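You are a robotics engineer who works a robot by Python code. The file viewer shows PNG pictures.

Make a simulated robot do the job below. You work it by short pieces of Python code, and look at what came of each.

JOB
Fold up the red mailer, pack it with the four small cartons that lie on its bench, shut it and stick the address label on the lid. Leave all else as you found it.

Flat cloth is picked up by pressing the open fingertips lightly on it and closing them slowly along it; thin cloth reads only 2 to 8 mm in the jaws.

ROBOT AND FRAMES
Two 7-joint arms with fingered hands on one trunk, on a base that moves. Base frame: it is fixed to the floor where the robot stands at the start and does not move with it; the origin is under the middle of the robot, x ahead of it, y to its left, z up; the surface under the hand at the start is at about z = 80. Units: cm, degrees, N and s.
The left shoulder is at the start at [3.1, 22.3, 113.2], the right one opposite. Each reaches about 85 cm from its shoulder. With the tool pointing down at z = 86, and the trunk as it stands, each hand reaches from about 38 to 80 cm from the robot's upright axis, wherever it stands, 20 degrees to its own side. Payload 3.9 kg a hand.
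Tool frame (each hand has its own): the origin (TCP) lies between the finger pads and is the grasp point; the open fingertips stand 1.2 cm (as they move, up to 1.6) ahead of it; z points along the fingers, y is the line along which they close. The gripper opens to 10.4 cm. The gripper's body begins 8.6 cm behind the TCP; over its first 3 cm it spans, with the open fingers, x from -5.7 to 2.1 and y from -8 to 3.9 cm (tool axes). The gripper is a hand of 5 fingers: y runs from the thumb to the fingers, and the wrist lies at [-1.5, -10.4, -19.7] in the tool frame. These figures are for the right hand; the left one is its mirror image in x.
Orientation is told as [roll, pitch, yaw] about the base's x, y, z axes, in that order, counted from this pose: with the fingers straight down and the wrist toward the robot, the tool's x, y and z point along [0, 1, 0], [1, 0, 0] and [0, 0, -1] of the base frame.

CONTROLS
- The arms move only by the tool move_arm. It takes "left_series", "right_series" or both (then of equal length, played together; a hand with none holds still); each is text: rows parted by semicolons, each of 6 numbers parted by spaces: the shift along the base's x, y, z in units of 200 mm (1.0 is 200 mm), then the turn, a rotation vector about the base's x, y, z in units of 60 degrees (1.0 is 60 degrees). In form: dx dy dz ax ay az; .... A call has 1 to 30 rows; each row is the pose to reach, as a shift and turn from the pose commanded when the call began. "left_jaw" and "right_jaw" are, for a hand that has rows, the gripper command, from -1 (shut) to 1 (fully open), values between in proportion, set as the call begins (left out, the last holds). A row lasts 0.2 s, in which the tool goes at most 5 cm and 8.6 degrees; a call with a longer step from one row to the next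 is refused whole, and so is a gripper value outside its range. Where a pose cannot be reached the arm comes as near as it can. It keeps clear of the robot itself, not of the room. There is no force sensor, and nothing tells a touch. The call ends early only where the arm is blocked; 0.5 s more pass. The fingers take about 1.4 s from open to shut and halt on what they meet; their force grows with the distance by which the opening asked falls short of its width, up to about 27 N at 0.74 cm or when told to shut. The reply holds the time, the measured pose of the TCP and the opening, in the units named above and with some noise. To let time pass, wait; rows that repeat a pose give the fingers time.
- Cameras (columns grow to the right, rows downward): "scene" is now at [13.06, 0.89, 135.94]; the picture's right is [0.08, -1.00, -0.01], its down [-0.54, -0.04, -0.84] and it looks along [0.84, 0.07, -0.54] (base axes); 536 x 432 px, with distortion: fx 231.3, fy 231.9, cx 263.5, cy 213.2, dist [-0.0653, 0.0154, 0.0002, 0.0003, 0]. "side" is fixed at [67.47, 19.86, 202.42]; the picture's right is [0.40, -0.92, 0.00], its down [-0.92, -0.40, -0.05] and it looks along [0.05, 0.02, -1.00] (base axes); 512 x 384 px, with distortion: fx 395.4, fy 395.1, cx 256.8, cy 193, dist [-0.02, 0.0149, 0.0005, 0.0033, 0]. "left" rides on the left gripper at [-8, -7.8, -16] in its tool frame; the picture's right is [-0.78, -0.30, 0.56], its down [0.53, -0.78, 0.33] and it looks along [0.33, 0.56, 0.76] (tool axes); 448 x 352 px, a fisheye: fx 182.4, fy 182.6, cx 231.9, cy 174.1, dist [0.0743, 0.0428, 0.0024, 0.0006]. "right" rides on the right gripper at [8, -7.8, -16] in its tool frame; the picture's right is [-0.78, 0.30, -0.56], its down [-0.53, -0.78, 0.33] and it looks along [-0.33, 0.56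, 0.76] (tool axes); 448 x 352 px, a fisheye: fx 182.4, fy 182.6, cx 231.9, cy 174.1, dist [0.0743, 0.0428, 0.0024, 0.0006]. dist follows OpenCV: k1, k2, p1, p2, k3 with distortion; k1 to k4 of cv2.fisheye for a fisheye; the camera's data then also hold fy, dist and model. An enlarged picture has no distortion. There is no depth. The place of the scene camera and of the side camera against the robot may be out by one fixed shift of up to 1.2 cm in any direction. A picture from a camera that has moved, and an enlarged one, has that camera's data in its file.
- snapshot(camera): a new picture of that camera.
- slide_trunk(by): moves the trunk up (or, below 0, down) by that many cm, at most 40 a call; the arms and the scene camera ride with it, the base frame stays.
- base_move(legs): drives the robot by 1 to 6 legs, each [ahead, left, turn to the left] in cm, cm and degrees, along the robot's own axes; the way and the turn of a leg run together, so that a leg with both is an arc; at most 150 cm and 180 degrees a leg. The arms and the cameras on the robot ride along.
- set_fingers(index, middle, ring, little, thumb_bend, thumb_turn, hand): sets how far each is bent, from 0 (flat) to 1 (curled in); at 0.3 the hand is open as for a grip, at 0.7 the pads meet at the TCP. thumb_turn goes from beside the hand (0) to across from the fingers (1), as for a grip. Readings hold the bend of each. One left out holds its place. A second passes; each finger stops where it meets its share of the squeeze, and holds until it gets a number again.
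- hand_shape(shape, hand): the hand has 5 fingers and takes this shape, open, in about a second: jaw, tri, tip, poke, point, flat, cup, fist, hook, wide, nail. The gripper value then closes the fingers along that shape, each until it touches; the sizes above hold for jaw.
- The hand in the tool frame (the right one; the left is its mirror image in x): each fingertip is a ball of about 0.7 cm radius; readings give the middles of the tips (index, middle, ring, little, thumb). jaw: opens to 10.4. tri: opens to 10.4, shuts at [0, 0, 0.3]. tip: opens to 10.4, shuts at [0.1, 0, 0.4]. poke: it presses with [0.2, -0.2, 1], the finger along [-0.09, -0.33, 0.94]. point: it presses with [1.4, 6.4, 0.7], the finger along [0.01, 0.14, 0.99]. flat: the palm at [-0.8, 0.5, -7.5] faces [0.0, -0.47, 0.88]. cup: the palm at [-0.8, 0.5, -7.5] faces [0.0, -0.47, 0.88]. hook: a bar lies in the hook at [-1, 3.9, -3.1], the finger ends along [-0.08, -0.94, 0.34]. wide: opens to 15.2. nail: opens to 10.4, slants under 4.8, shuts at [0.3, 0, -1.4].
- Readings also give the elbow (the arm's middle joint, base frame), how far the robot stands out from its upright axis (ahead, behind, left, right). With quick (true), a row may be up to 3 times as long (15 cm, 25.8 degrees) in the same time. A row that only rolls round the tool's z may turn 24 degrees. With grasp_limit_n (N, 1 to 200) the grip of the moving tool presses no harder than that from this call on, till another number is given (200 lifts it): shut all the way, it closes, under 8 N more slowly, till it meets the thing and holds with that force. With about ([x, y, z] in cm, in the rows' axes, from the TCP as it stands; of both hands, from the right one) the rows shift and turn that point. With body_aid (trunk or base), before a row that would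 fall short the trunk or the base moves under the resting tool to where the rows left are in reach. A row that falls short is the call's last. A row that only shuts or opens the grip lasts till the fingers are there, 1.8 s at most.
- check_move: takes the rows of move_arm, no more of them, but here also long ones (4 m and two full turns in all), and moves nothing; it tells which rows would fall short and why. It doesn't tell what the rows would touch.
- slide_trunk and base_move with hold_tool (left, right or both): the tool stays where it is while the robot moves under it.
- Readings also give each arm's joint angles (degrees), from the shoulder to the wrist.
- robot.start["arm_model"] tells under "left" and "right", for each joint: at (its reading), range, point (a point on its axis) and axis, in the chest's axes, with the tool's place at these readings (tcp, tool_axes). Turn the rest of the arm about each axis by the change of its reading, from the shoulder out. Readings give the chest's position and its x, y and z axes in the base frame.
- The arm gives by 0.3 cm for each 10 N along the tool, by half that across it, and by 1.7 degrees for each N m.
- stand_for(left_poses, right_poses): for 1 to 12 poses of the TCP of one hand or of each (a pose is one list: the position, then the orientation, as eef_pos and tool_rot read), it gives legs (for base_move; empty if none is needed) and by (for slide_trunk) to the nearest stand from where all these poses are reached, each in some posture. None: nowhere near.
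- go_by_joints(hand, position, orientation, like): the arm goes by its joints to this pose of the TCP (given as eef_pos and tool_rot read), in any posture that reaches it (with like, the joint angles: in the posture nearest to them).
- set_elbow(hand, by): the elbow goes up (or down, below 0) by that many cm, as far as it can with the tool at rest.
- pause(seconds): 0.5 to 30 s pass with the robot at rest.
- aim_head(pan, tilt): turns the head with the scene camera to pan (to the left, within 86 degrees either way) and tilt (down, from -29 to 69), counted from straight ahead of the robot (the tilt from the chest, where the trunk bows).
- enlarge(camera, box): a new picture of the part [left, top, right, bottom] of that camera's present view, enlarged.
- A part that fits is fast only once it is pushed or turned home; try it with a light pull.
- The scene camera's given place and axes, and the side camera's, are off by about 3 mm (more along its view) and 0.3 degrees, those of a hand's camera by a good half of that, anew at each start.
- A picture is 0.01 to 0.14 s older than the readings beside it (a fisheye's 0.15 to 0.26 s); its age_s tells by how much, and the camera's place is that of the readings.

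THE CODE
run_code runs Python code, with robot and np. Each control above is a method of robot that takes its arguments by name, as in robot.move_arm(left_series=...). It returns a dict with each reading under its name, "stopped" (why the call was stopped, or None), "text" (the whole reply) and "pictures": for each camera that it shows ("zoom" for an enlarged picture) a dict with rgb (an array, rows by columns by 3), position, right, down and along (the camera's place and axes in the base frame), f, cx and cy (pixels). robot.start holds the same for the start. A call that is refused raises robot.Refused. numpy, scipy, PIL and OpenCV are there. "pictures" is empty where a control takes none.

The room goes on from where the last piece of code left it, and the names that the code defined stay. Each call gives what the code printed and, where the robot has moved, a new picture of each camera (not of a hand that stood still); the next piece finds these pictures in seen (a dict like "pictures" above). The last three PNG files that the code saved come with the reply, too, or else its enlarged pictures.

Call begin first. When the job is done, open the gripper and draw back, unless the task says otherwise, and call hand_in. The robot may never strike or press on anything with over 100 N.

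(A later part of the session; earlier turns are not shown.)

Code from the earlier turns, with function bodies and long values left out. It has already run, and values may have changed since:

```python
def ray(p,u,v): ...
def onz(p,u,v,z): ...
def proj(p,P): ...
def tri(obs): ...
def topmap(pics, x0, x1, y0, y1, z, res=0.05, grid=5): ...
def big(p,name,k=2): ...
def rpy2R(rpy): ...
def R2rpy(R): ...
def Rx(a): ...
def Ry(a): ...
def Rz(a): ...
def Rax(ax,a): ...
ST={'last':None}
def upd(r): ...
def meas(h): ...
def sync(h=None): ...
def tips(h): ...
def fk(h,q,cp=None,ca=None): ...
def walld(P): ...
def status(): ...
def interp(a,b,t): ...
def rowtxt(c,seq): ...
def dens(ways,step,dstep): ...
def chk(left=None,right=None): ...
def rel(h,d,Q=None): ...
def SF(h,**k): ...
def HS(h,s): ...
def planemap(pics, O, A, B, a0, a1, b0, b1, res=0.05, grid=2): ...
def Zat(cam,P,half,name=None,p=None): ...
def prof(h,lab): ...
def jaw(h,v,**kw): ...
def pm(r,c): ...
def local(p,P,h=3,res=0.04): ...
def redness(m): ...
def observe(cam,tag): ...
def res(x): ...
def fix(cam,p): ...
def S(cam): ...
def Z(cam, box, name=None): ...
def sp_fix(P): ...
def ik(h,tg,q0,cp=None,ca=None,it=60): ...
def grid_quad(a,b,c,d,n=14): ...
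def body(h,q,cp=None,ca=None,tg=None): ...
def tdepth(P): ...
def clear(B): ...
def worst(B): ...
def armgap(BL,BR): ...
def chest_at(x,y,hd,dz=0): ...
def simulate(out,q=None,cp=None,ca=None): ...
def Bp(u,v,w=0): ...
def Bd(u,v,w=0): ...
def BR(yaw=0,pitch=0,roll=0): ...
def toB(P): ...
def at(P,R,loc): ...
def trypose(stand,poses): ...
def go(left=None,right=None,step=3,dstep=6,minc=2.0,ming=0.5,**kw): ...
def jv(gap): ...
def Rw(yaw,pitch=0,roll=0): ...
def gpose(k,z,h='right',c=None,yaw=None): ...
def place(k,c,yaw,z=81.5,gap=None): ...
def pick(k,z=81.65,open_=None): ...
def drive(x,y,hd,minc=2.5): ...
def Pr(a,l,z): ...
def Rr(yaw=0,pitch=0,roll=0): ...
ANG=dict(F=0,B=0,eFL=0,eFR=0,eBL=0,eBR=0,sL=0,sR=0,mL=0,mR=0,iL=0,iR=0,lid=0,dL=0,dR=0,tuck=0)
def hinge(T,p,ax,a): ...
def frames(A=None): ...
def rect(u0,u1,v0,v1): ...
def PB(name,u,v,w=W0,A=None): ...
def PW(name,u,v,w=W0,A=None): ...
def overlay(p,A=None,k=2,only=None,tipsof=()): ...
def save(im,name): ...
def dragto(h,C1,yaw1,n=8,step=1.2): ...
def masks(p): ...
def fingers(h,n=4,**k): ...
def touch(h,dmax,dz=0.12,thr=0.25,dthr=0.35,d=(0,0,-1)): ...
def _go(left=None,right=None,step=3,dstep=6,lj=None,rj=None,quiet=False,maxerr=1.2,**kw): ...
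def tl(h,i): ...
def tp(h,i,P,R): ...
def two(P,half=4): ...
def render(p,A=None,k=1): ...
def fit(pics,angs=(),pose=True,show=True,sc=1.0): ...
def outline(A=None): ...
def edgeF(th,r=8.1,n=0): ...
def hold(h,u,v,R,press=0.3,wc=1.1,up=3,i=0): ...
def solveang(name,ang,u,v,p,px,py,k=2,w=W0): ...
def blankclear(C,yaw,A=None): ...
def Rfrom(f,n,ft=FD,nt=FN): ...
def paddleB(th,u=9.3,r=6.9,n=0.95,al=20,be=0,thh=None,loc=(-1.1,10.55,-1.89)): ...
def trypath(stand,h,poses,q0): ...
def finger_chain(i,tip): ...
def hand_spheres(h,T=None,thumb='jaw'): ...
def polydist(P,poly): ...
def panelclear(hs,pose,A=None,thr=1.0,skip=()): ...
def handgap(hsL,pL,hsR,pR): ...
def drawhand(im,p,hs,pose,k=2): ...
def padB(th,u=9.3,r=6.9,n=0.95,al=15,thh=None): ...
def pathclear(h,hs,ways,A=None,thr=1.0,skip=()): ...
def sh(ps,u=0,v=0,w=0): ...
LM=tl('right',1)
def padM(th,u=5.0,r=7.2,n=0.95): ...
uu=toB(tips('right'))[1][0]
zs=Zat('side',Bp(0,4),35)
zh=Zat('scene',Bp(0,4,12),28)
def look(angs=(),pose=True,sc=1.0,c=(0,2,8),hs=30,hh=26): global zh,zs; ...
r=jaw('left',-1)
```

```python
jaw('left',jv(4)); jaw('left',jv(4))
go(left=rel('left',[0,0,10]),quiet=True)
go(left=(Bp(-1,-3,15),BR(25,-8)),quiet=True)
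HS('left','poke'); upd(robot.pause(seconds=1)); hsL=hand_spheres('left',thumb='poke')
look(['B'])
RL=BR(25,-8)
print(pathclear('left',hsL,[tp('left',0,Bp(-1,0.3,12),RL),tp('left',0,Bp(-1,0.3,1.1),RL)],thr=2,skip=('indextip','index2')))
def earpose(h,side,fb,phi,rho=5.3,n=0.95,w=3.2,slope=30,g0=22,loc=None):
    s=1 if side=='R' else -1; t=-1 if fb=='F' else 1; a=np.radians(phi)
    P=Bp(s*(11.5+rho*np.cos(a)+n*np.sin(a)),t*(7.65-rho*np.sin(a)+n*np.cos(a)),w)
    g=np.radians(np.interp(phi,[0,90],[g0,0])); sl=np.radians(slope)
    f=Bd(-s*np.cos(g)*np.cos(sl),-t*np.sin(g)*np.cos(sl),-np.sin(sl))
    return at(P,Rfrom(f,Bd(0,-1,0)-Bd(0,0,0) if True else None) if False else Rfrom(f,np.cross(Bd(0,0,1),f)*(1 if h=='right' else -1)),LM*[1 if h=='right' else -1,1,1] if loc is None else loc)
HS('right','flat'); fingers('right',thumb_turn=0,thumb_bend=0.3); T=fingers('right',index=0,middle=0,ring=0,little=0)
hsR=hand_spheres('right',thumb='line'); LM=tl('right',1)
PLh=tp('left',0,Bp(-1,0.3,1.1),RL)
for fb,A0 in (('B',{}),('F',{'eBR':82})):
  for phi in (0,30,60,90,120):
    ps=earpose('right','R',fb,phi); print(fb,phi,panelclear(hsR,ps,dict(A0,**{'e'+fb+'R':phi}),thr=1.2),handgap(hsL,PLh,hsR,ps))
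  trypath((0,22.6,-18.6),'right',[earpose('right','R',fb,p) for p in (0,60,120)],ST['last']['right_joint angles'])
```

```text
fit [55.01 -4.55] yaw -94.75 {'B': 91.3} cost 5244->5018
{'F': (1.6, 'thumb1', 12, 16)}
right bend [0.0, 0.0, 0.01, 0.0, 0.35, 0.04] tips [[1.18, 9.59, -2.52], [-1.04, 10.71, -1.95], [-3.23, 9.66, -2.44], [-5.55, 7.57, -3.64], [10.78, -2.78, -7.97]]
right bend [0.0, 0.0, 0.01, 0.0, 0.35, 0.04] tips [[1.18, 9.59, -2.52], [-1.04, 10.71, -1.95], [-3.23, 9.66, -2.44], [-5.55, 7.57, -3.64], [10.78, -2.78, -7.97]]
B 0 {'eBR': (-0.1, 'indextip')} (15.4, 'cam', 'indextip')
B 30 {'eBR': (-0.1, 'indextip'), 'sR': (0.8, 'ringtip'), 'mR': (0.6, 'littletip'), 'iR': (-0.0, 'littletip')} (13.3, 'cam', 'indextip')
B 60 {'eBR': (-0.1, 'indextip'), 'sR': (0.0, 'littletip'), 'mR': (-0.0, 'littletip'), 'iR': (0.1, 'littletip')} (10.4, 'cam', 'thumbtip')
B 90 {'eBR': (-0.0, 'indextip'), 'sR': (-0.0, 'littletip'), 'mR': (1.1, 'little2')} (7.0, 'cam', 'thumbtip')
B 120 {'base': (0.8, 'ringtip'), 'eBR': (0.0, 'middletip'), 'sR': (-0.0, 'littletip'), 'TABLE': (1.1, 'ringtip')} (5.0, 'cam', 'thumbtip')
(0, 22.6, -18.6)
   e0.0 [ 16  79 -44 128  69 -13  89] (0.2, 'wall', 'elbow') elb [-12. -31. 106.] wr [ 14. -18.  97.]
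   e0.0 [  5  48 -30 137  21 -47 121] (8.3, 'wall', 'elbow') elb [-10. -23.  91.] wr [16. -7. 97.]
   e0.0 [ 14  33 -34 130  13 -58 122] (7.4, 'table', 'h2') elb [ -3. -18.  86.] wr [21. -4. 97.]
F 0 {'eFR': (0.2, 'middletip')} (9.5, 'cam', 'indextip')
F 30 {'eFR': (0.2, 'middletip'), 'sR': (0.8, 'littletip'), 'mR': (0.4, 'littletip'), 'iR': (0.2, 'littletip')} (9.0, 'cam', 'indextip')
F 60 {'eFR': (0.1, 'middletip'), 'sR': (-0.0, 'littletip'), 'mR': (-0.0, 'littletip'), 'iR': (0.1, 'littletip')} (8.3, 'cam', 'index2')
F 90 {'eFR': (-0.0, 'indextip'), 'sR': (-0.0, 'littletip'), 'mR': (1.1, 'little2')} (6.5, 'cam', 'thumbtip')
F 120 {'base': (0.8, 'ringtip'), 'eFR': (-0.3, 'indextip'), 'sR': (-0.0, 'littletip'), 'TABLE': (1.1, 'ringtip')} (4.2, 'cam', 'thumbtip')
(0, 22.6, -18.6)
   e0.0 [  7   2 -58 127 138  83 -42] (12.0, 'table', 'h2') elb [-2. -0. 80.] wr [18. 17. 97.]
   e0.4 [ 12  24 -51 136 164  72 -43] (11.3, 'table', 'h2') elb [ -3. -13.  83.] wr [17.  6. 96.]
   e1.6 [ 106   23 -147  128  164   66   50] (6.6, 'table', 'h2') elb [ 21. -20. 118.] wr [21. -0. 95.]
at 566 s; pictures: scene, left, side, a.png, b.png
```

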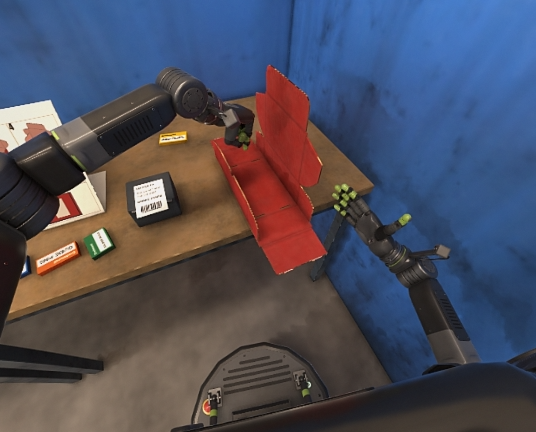

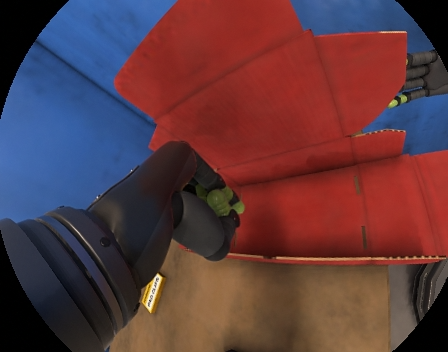

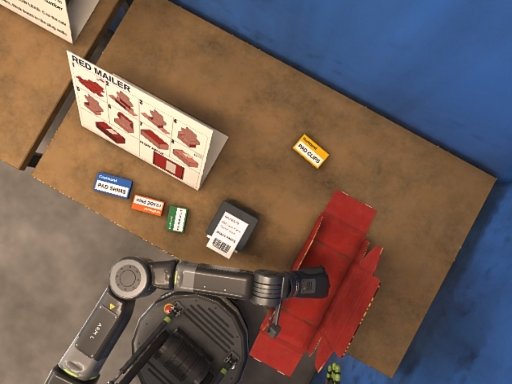

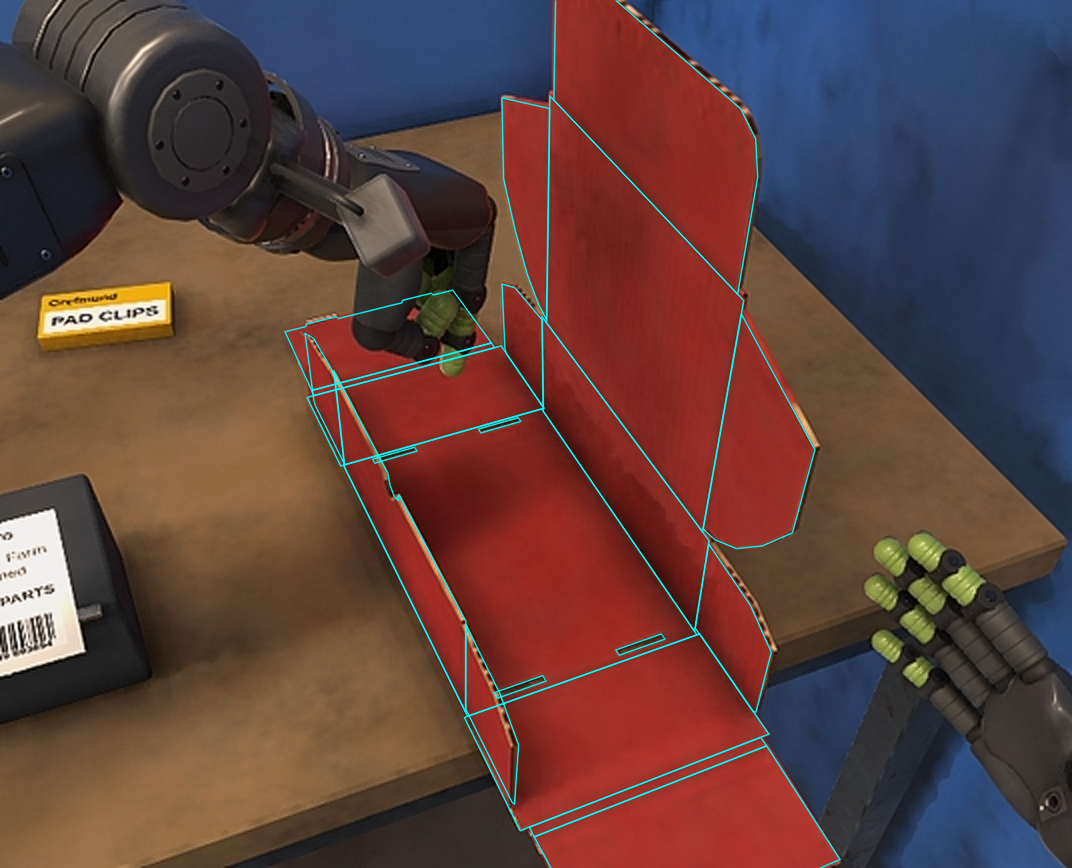

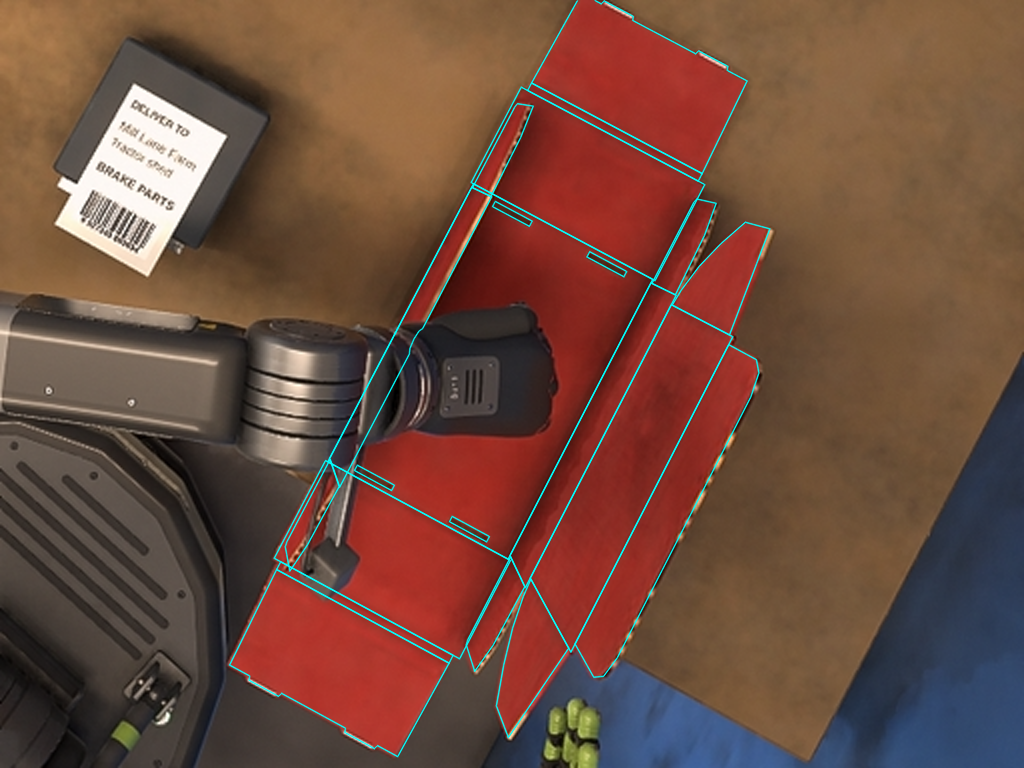

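```python
HS('right','point'); r=upd(robot.pause(seconds=1)); print(r['right_fingertips'])
hsR=hand_spheres('right',thumb='point'); LP=tl('right',0)
def eartip(side,fb,phi,rho=5.3,n=0.95,w=3.2):
    s=1 if side=='R' else -1; t=-1 if fb=='F' else 1; a=np.radians(phi)
    return Bp(s*(11.5+rho*np.cos(a)+n*np.sin(a)),t*(7.65-rho*np.sin(a)+n*np.cos(a)),w)
def minclear(hs,ps,A,skip=(),ign=()):
    c=panelclear(hs,ps,A,thr=3,skip=skip)
    for k in ign: c.pop(k,None)
    return min([(v[0],k,v[1]) for k,v in c.items()]+[(3,'','')])
def search_ear(h,hs,loc,side,fb,A0,yaws,pitches,rolls,other=None,w=3.2,q0=None,top=5):
    out=[]
    for yw in yaws:
      for pt in pitches:
        for rl in rolls:
          R=BR(yw,pt,rl); m=(9,)
          for phi in (0,30,60,90,122):
            ps=at(eartip(side,fb,phi,w=w),R,loc); A=dict(A0,**{'e'+fb+side:phi})
            m=min(m,minclear(hs,ps,A,skip=('indextip','index2')))
            if m[0]<0.2: break
          if m[0]>=0.2: out.append((m,yw,pt,rl))
    out.sort(key=lambda x:-x[0][0]); n=0
    for m,yw,pt,rl in out[:40]:
        R=BR(yw,pt,rl); q=q0; W=(99,); E=0; g=(99,)
        for phi in (0,60,122):
            ps=at(eartip(side,fb,phi,w=w),R,loc); q,e=ik(h,ps,q,it=100); E=max(E,e); W=min(W,worst(body(h,q)))
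            if other: g=min(g,handgap(other[0],other[1],hs,ps))
        if E<0.3 and g[0]>1.5 and W[0]>2.5:
            print(m,(yw,pt,rl),np.round(q).astype(int),W,g); n+=1
            if n>=top: break
qR=[40,25,-15,110,30,-80,10]
search_ear('right',hsR,LP,'R','B',{},range(60,150,15),(-30,-15,0,15),(-40,-20,0,20,40),other=(hsL,PLh),q0=qR)
print()
search_ear('right',hsR,LP,'R','F',{'eBR':82},range(45,135,15),(-30,-15,0,15),(-40,-20,0,20,40),other=(hsL,PLh),q0=qR)
```

```text
[[1.44, 6.37, 0.02], [-0.96, -0.68, -5.74], [-2.53, -1.01, -6.17], [-3.66, -0.87, -6.69], [1.71, 3.08, -2.68]]
(0.9, 'eBR', 'index1') (60, -15, 40) [ -2   4  -3 123  19 -54  28] (5.0, 'table', 'h2') (8.3, 'thumb2', 'indextip')
(0.9, 'iR', 'thumb1') (90, -30, 20) [  1  23  -5 116  46 -42  -5] (4.5, 'table', 'h2') (8.3, 'thumb2', 'indextip')
(0.8, 'dR', 'palm') (60, 0, 40) [  7   8  -3 124  22 -75  42] (5.7, 'table', 'h2') (8.3, 'thumb2', 'indextip')
(0.8, 'eBR', 'index1') (75, -15, 40) [  2  15   0 117  45 -56  15] (4.2, 'table', 'h2') (8.3, 'thumb2', 'indextip')
(0.7, 'dR', 'middle0') (105, -30, 0) [  4  28  -9 118  39 -43 -11] (5.6, 'table', 'h2') (8.3, 'thumb2', 'indextip')

(1.0, 'eFR', 'index1') (60, -30, 0) [  8   5 -42 117 -49 -77  53] (6.4, 'table', 'h2') (6.0, 'cam', 'index0')
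(0.9, 'sR', 'thumb1') (45, -30, 20) [ -1  -3 -34 116 -55 -63  67] (5.7, 'table', 'h2') (6.8, 'thumb1', 'indextip')
(0.9, 'iR', 'thumb2') (90, -30, -20) [  8  17 -40 123 -35 -67  32] (6.7, 'table', 'h2') (6.2, 'cam', 'middle0')
(0.9, 'eFR', 'index1') (105, -15, -40) [ 24  23 -51 124 -25 -84  15] (7.5, 'table', 'h2') (4.0, 'cam', 'ring0')
(0.8, 'eFR', 'index1') (90, -15, -20) [ 23  18 -44 125 -17 -90  26] (7.9, 'table', 'h2') (3.9, 'cam', 'middle0')
at 568 s; pictures: scene, right, side
```

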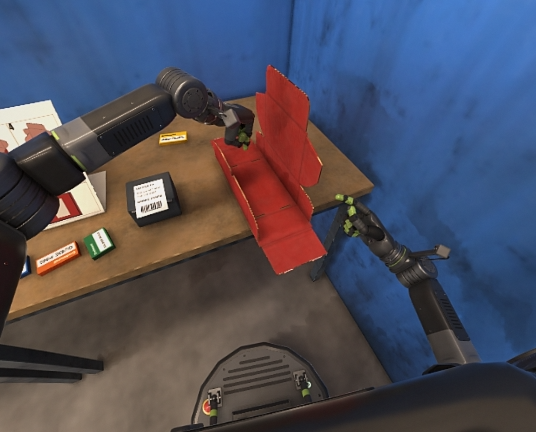

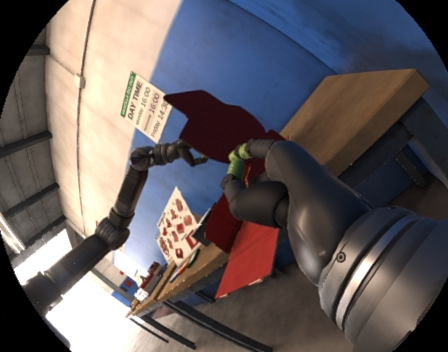

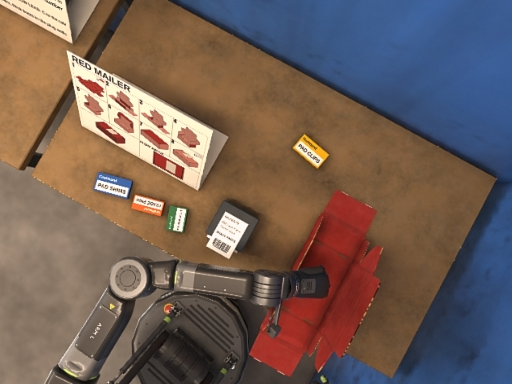

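```python
hold('left',-1,0.3,RL,press=0.6,up=11)
R1=BR(72,-18,30)
print([minclear(hsR,at(eartip('R','B',p),R1,LP),{'eBR':p},skip=('indextip','index2')) for p in (0,30,60,90,122)])
w0=[at(Bp(25,12,6),R1,LP),at(eartip('R','B',0,n=2.2),R1,LP)]
print(pathclear('right',hsR,w0,thr=1.0))
go(right=w0,step=2)
go(right=[at(eartip('R','B',p),R1,LP) for p in range(0,61,10)],step=0.7,quiet=True)
ANG['eBR']=55; look(['B'],c=(6,2,6),hs=22,hh=18); print(toB(tips('right'))[0],tl('right',0))
```

```text
hold left [-0.89  0.2   0.99] err [-0.12  0.05  0.55]
[(0.9, 'eBR', 'index1'), (1.8, 'eBR', 'index1'), (1.7, 'iR', 'ring2'), (1.7, 'iR', 'ring2'), (1.2, 'eBR', 'index1')]
{}
plan {'right': (8.8, 'wall', 'wrist')} {'right': 0} (19.9, 'cam', 'h2') {'right': array([-14,  40,   1, 128,  39, -40,  32])}
left pos [56.18 -4.85 81.24] rpy [ -0.1  -8.3 -69.8] gap 0.00 q [ 77   8 -84  58  75 -38  -2] elb [ 41.  35. 103.] err [-0.11 -0.05  0.49] 0.3deg
right pos [ 31.46 -11.68  80.63] rpy [ 29.8 -17.9 -22.5] gap 0.00 q [-14  38   2 128  39 -41  31] elb [-16. -17.  88.] err [-0.12  0.19  0.07] 0.3deg
base [-0.07, 22.57, -18.6] chest [-0.77, 23.09, 113.15] t 575.9 stopped None
  clearance right (10.9, 'table', 'h2')
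fit [55.01 -4.35] yaw -95.89 {'B': 93.1} cost 24783->15248
[14.94  3.9   3.37] [1.52 6.32 0.02]
at 579 s; pictures: scene, right, left, side, a.png, b.png
```

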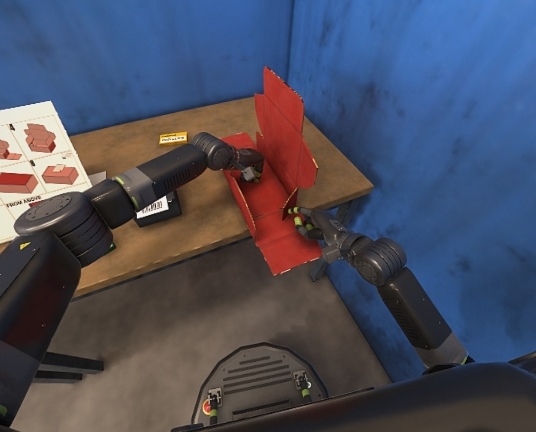

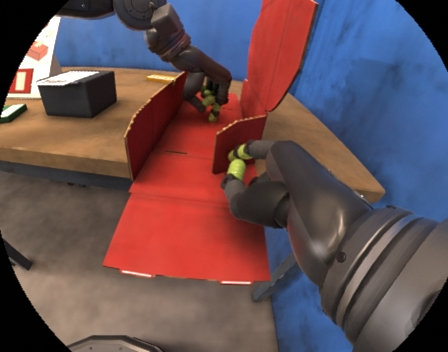

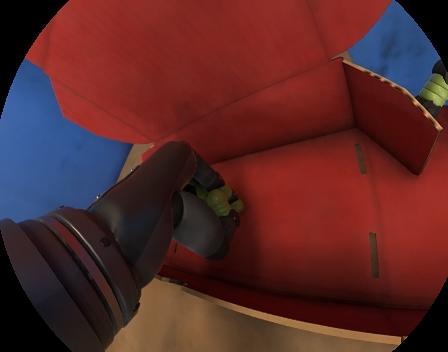

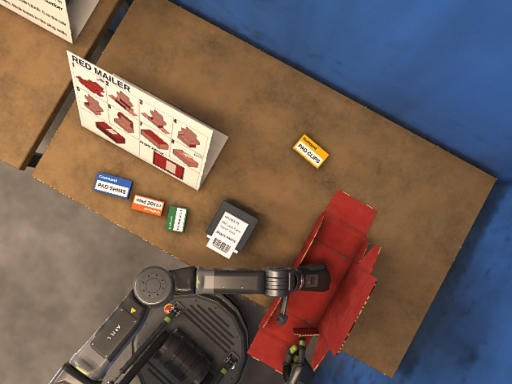

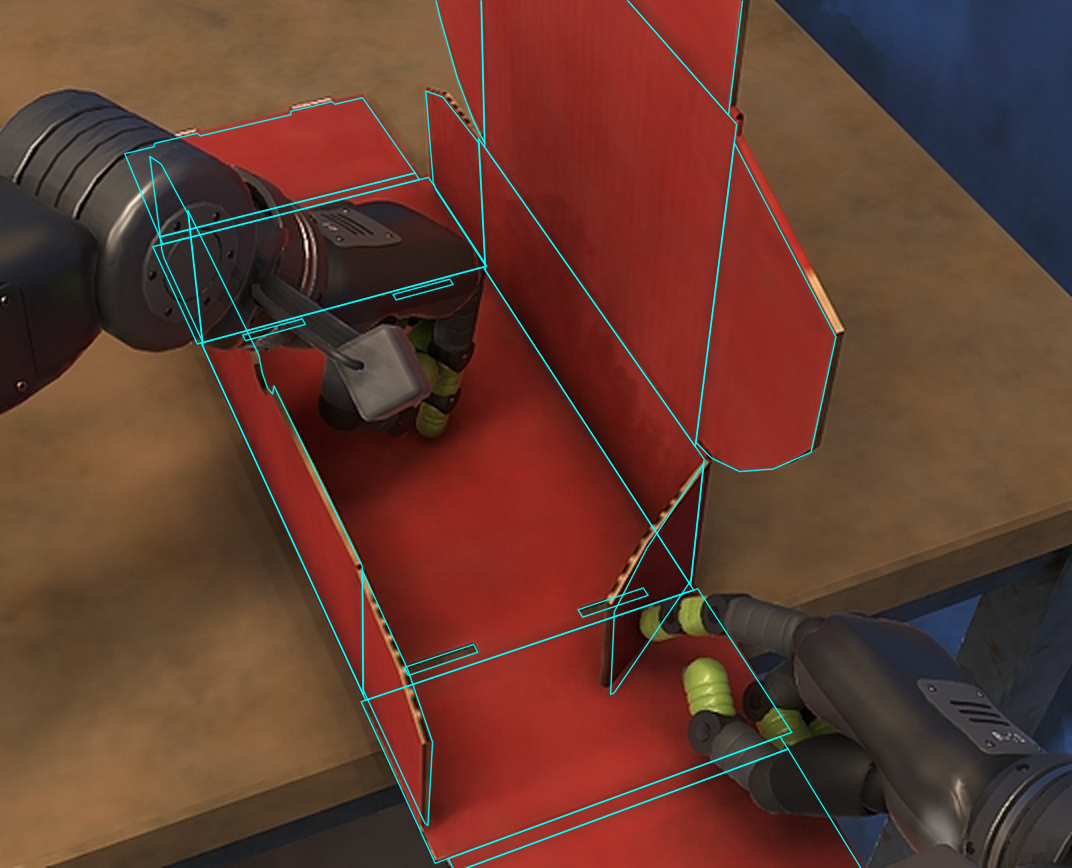

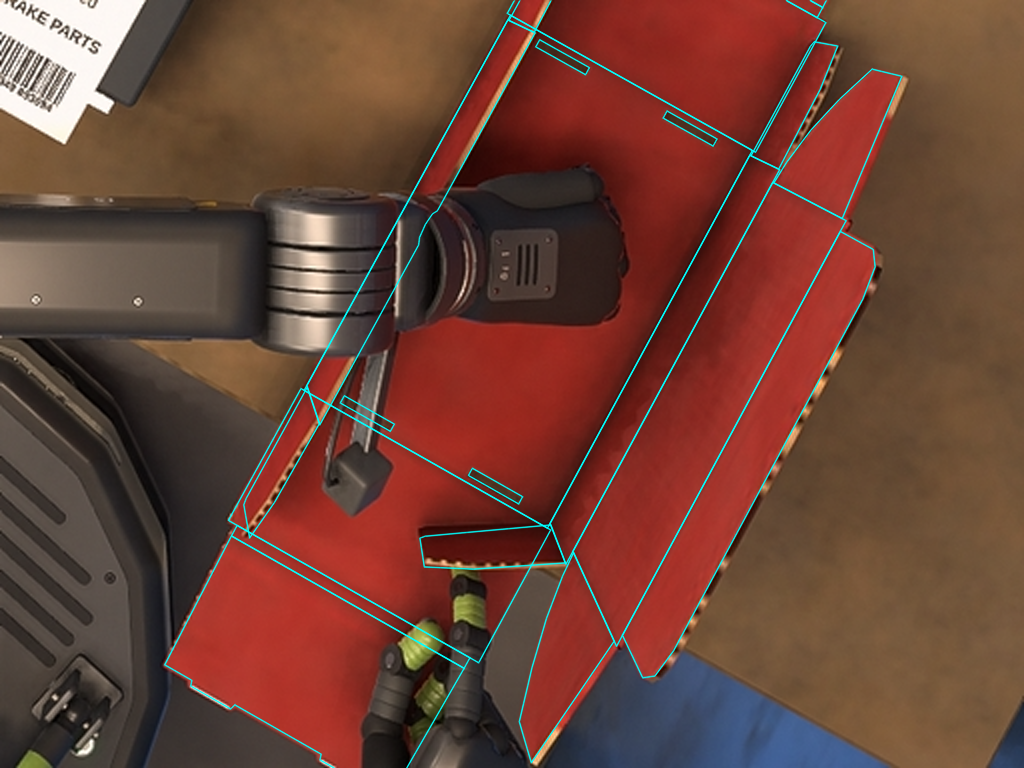

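```python
go(right=[at(eartip('R','B',p),R1,LP) for p in list(range(70,121,10))+[124]],step=0.7,quiet=True); upd(robot.pause(seconds=0.5))
z1=Zat('side',Bp(8,0),14); save(overlay(z1,{'eBR':122}),'c.png')
go(right=[at(eartip('R','B',p,n=n),R1,LP) for p,n in ((110,1),(95,1.2),(80,1.5),(65,2))]+[at(Bp(22,3.5,4),R1,LP)],step=1.0,quiet=True)
ANG['eBR']=83; look(['B'],c=(6,2,6),hs=22,hh=18)
```

```text
fit [55.07 -4.37] yaw -95.80 {'B': 89.3} cost 27930->14014
at 586 s; pictures: scene, right, side, c.png, a.png, b.png
```

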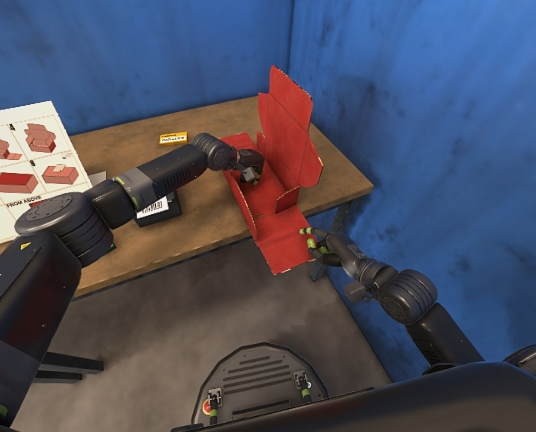

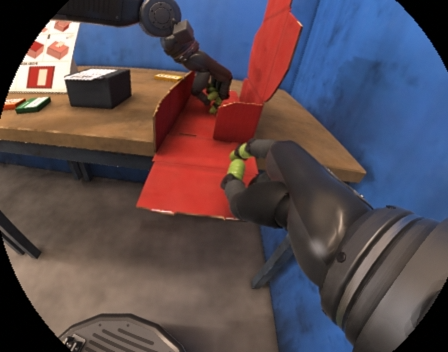

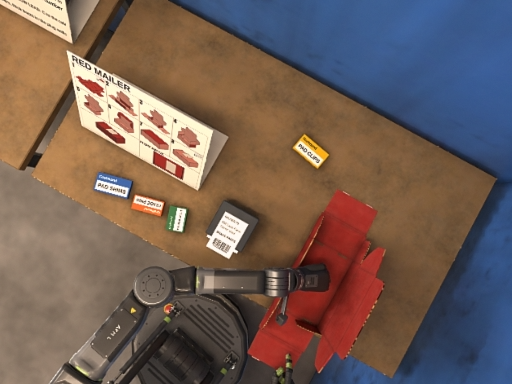

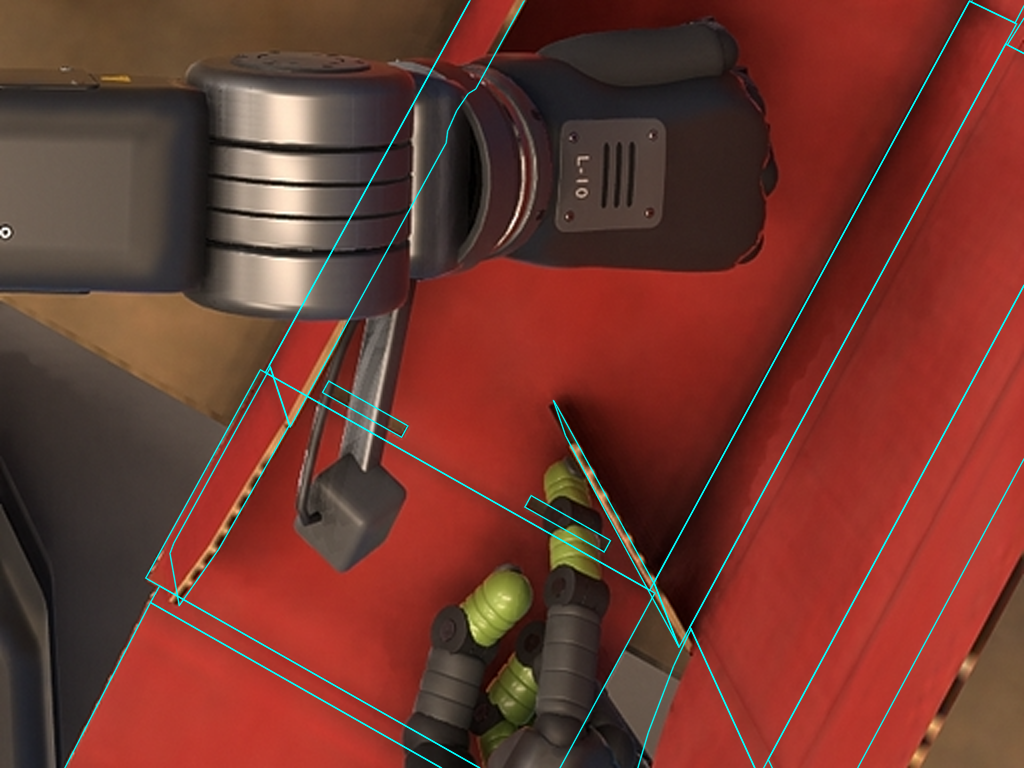

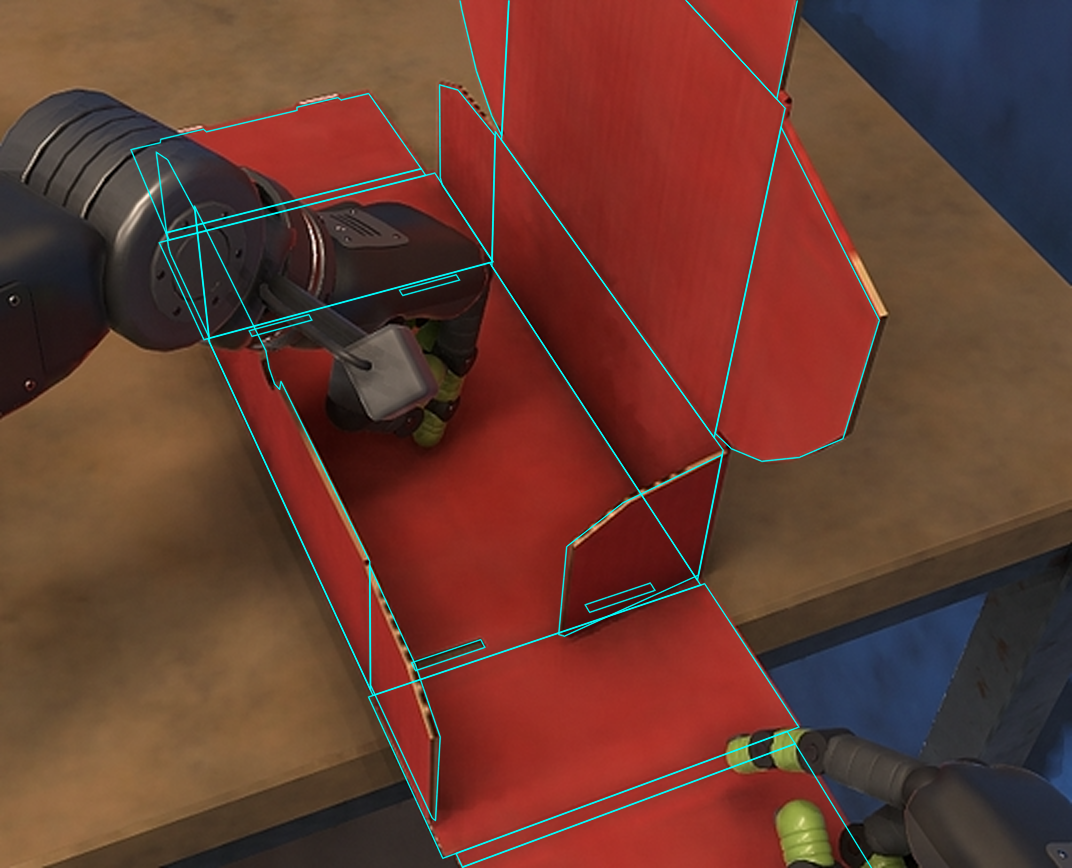

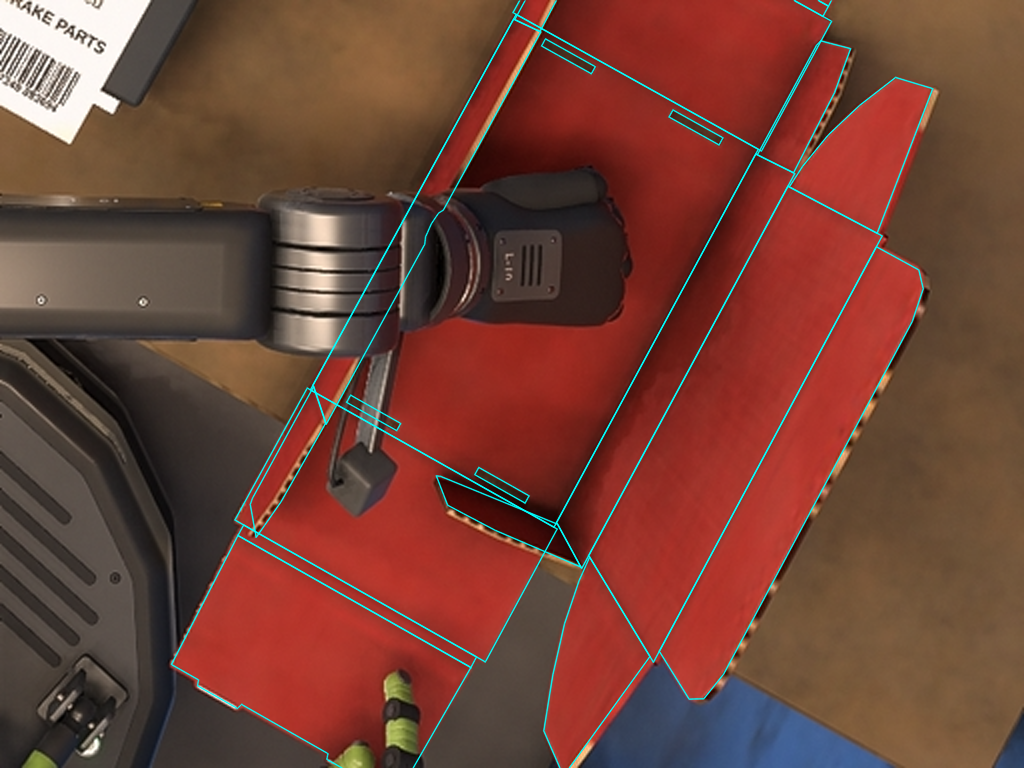

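```python
R2=BR(95,-22,-22)
print([minclear(hsR,at(eartip('R','F',p),R2,LP),{'eFR':p},skip=('indextip','index2')) for p in (0,30,60,90,122)])
w0=[at(Bp(23,-2,7),R2,LP),at(Bp(22.5,-10.5,5),R2,LP),at(eartip('R','F',0,n=2.2),R2,LP)]
print(pathclear('right',hsR,w0,thr=1.0)); print(chk(right=w0+[at(eartip('R','F',122),R2,LP)]))
go(right=w0,step=2)
go(right=[at(eartip('R','F',p),R2,LP) for p in list(range(0,121,10))+[124]],step=0.7,quiet=True); upd(robot.pause(seconds=0.5))
z1=Zat('right',Bp(10,-3,3),9); save(overlay(z1,{'eFR':122}),'c.png')
go(right=[at(eartip('R','F',p,n=n),R2,LP) for p,n in ((110,1),(95,1.2),(80,1.5),(65,2))]+[at(Bp(22,-3.5,4),R2,LP)],step=1.0,quiet=True)
ANG['eFR']=83; look(['B'],c=(6,2,6),hs=22,hh=18)
```

```text
[(0.9, 'eFR', 'index1'), (1.6, 'iR', 'thumb2'), (1.6, 'iR', 'thumb2'), (1.6, 'sR', 'thumb2'), (1.1, 'eFR', 'index1')]
{}
right hand would fall short: row 1, 2, 3 (row 1: joint 4 at its end (1 is at the shoulder); short by 4.5 cm and 43.0 degrees; another posture of the arm reaches the last pose; with body_aid the robot looks for a place from which the rows are in reach)
right fingertips at the last pose, as now bent (base frame): [[45.8, -0.8, 83.3], [36.9, -0.7, 86.5], [36.3, -1.9, 87.2], [36.0, -2.8, 88.1], [42.0, 0.7, 84.3]]
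plan {'right': (11.9, 'table', 'h2')} {'right': np.float64(3.4)} (9.8, 'cam', 'h2') {'right': array([ -1,   6, -47, 132, -44, -77,  18])}
Traceback (most recent call last):
  File "code82", line 6, in <module>
    go(right=w0,step=2)
    ~~^^^^^^^^^^^^^^^^^
  File "code22", line 11, in go
    if bad: raise RuntimeError('plan refused')
            ^^^^^^^^^^^^^^^^^^^^^^^^^^^^^^^^^^
RuntimeError: plan refused
at 586 s; pictures: scene, side
```

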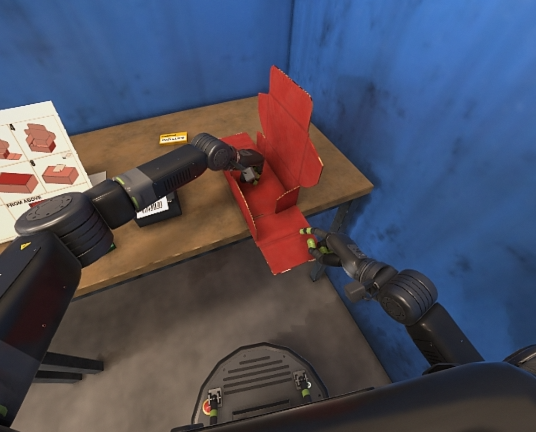

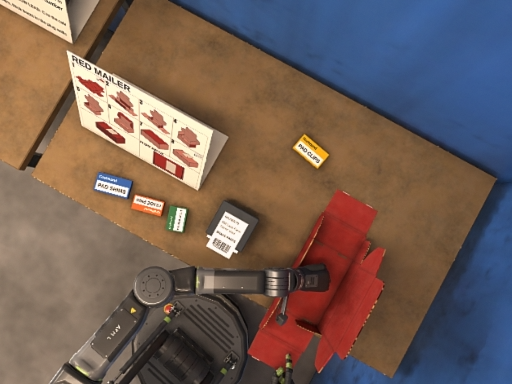

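```python
go(left=rel('left',[0,0,3]),quiet=True)
r=upd(robot.base_move(legs=[[-5,-1.5,0]],hold_tool='both')); sync(); status()
RL=BR(32,-10); PLh=tp('left',0,Bp(-1,0.3,1.1),RL)
hold('left',-1,0.3,RL,press=0.6,up=3)
w0=[at(Bp(22,-2,5),R2,LP),at(Bp(21.5,-10.5,4),R2,LP),at(eartip('R','F',0,n=2.2),R2,LP)]
print(pathclear('right',hsR,w0,thr=1.0)); print(chk(right=w0+[at(eartip('R','F',122),R2,LP)]))
print(simulate(dens({'right':w0+[at(eartip('R','F',p),R2,LP) for p in (30,60,90,122)]},2,5)))
```

```text
left pos [56.1  -4.59 83.6 ] rpy [  0.   -8.  -69.8] gap 0.00 q [ 80   2 -79  41  86 -42 -20] elb [ 34.  32. 105.] err [0. 0. 0.] 0.0deg
right pos [26.66 -4.37 81.35] rpy [ 29.7 -17.9 -22.6] gap 9.61 q [-12  27  -6 135  24 -50  35] elb [-20. -11.  84.] err [0. 0. 0.] 0.0deg
base [-5.29, 23.48, -18.2] chest [-5.89, 23.29, 112.99] t 589.0 stopped None
hold left [-0.63  0.41  1.01] err [-0.27 -0.17  0.5 ]
{}
every row is in reach
right fingertips at the last pose, as now bent (base frame): [[45.8, -0.8, 83.2], [37.0, -0.8, 86.4], [36.4, -2.0, 87.1], [36.1, -2.9, 88.0], [42.0, 0.6, 84.2]]
({'left': array([ 77.2,   3. , -81.8,  44.1,  78.4, -35.5,  -7.6]), 'right': array([ 16.82,   7.75, -33.31, 115.01, -23.56, -70.26,  14.53])}, {'right': (7.3, 'table', 'h2')}, {'right': 0}, (2.1, 'cam', 'h2'))
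at 591 s; pictures: scene, left, side
```

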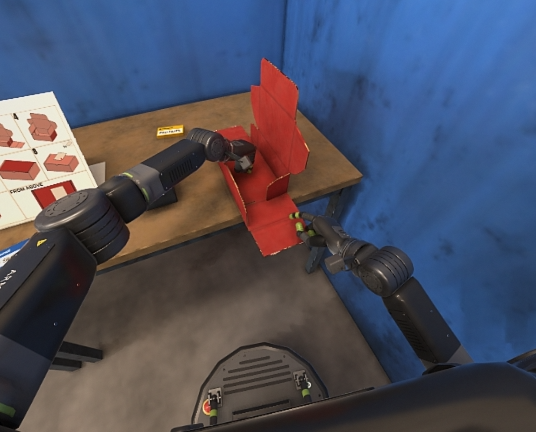

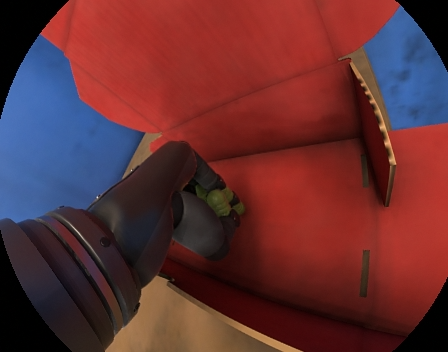

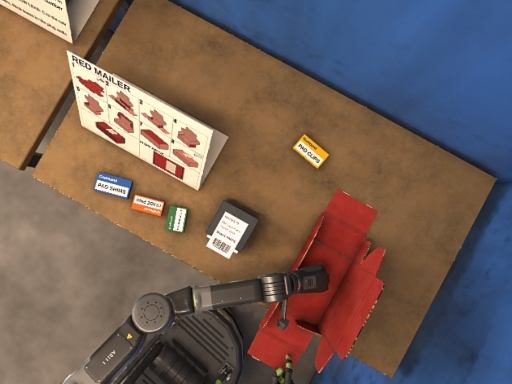

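```python
go(right=w0,step=2)
go(right=[at(eartip('R','F',p),R2,LP) for p in list(range(0,121,10))+[124]],step=0.7,quiet=True); upd(robot.pause(seconds=0.5))
z1=Zat('right',Bp(10,-3,3),9); save(overlay(z1,{'eFR':122}),'c.png')
go(right=[at(eartip('R','F',p,n=n),R2,LP) for p,n in ((110,1),(95,1.2),(80,1.5),(65,2))]+[at(Bp(22,-3.5,4),R2,LP)],step=1.0,quiet=True)
ANG['eFR']=83; look(['B'],c=(6,2,6),hs=22,hh=18)
```

```text
plan {'right': (11.9, 'table', 'h2')} {'right': 0} (9.1, 'cam', 'h2') {'right': array([  7,   3, -44, 123, -39, -76,  17])}
left pos [56.06 -4.81 81.3 ] rpy [ -0.1 -10.5 -63.8] gap 0.00 q [ 77   3 -82  44  78 -36  -8] elb [ 34.  33. 103.] err [-0.27 -0.17  0.51] 0.5deg
right pos [33.42  5.93 81.28] rpy [-21.9 -21.8  -0.8] gap 9.61 q [ 14   9 -50 123 -36 -82  25] elb [-4. -4. 81.] err [ 0.2   0.04 -0.05] 0.2deg
base [-5.28, 23.48, -18.2] chest [-6.08, 23.26, 113.12] t 595.2 stopped None
  clearance right (11.9, 'table', 'h2')
fit [55.4  -4.86] yaw -95.30 {'B': 89.2} cost 21042->12579
at 605 s; pictures: scene, right, side, c.png, a.png, b.png
```

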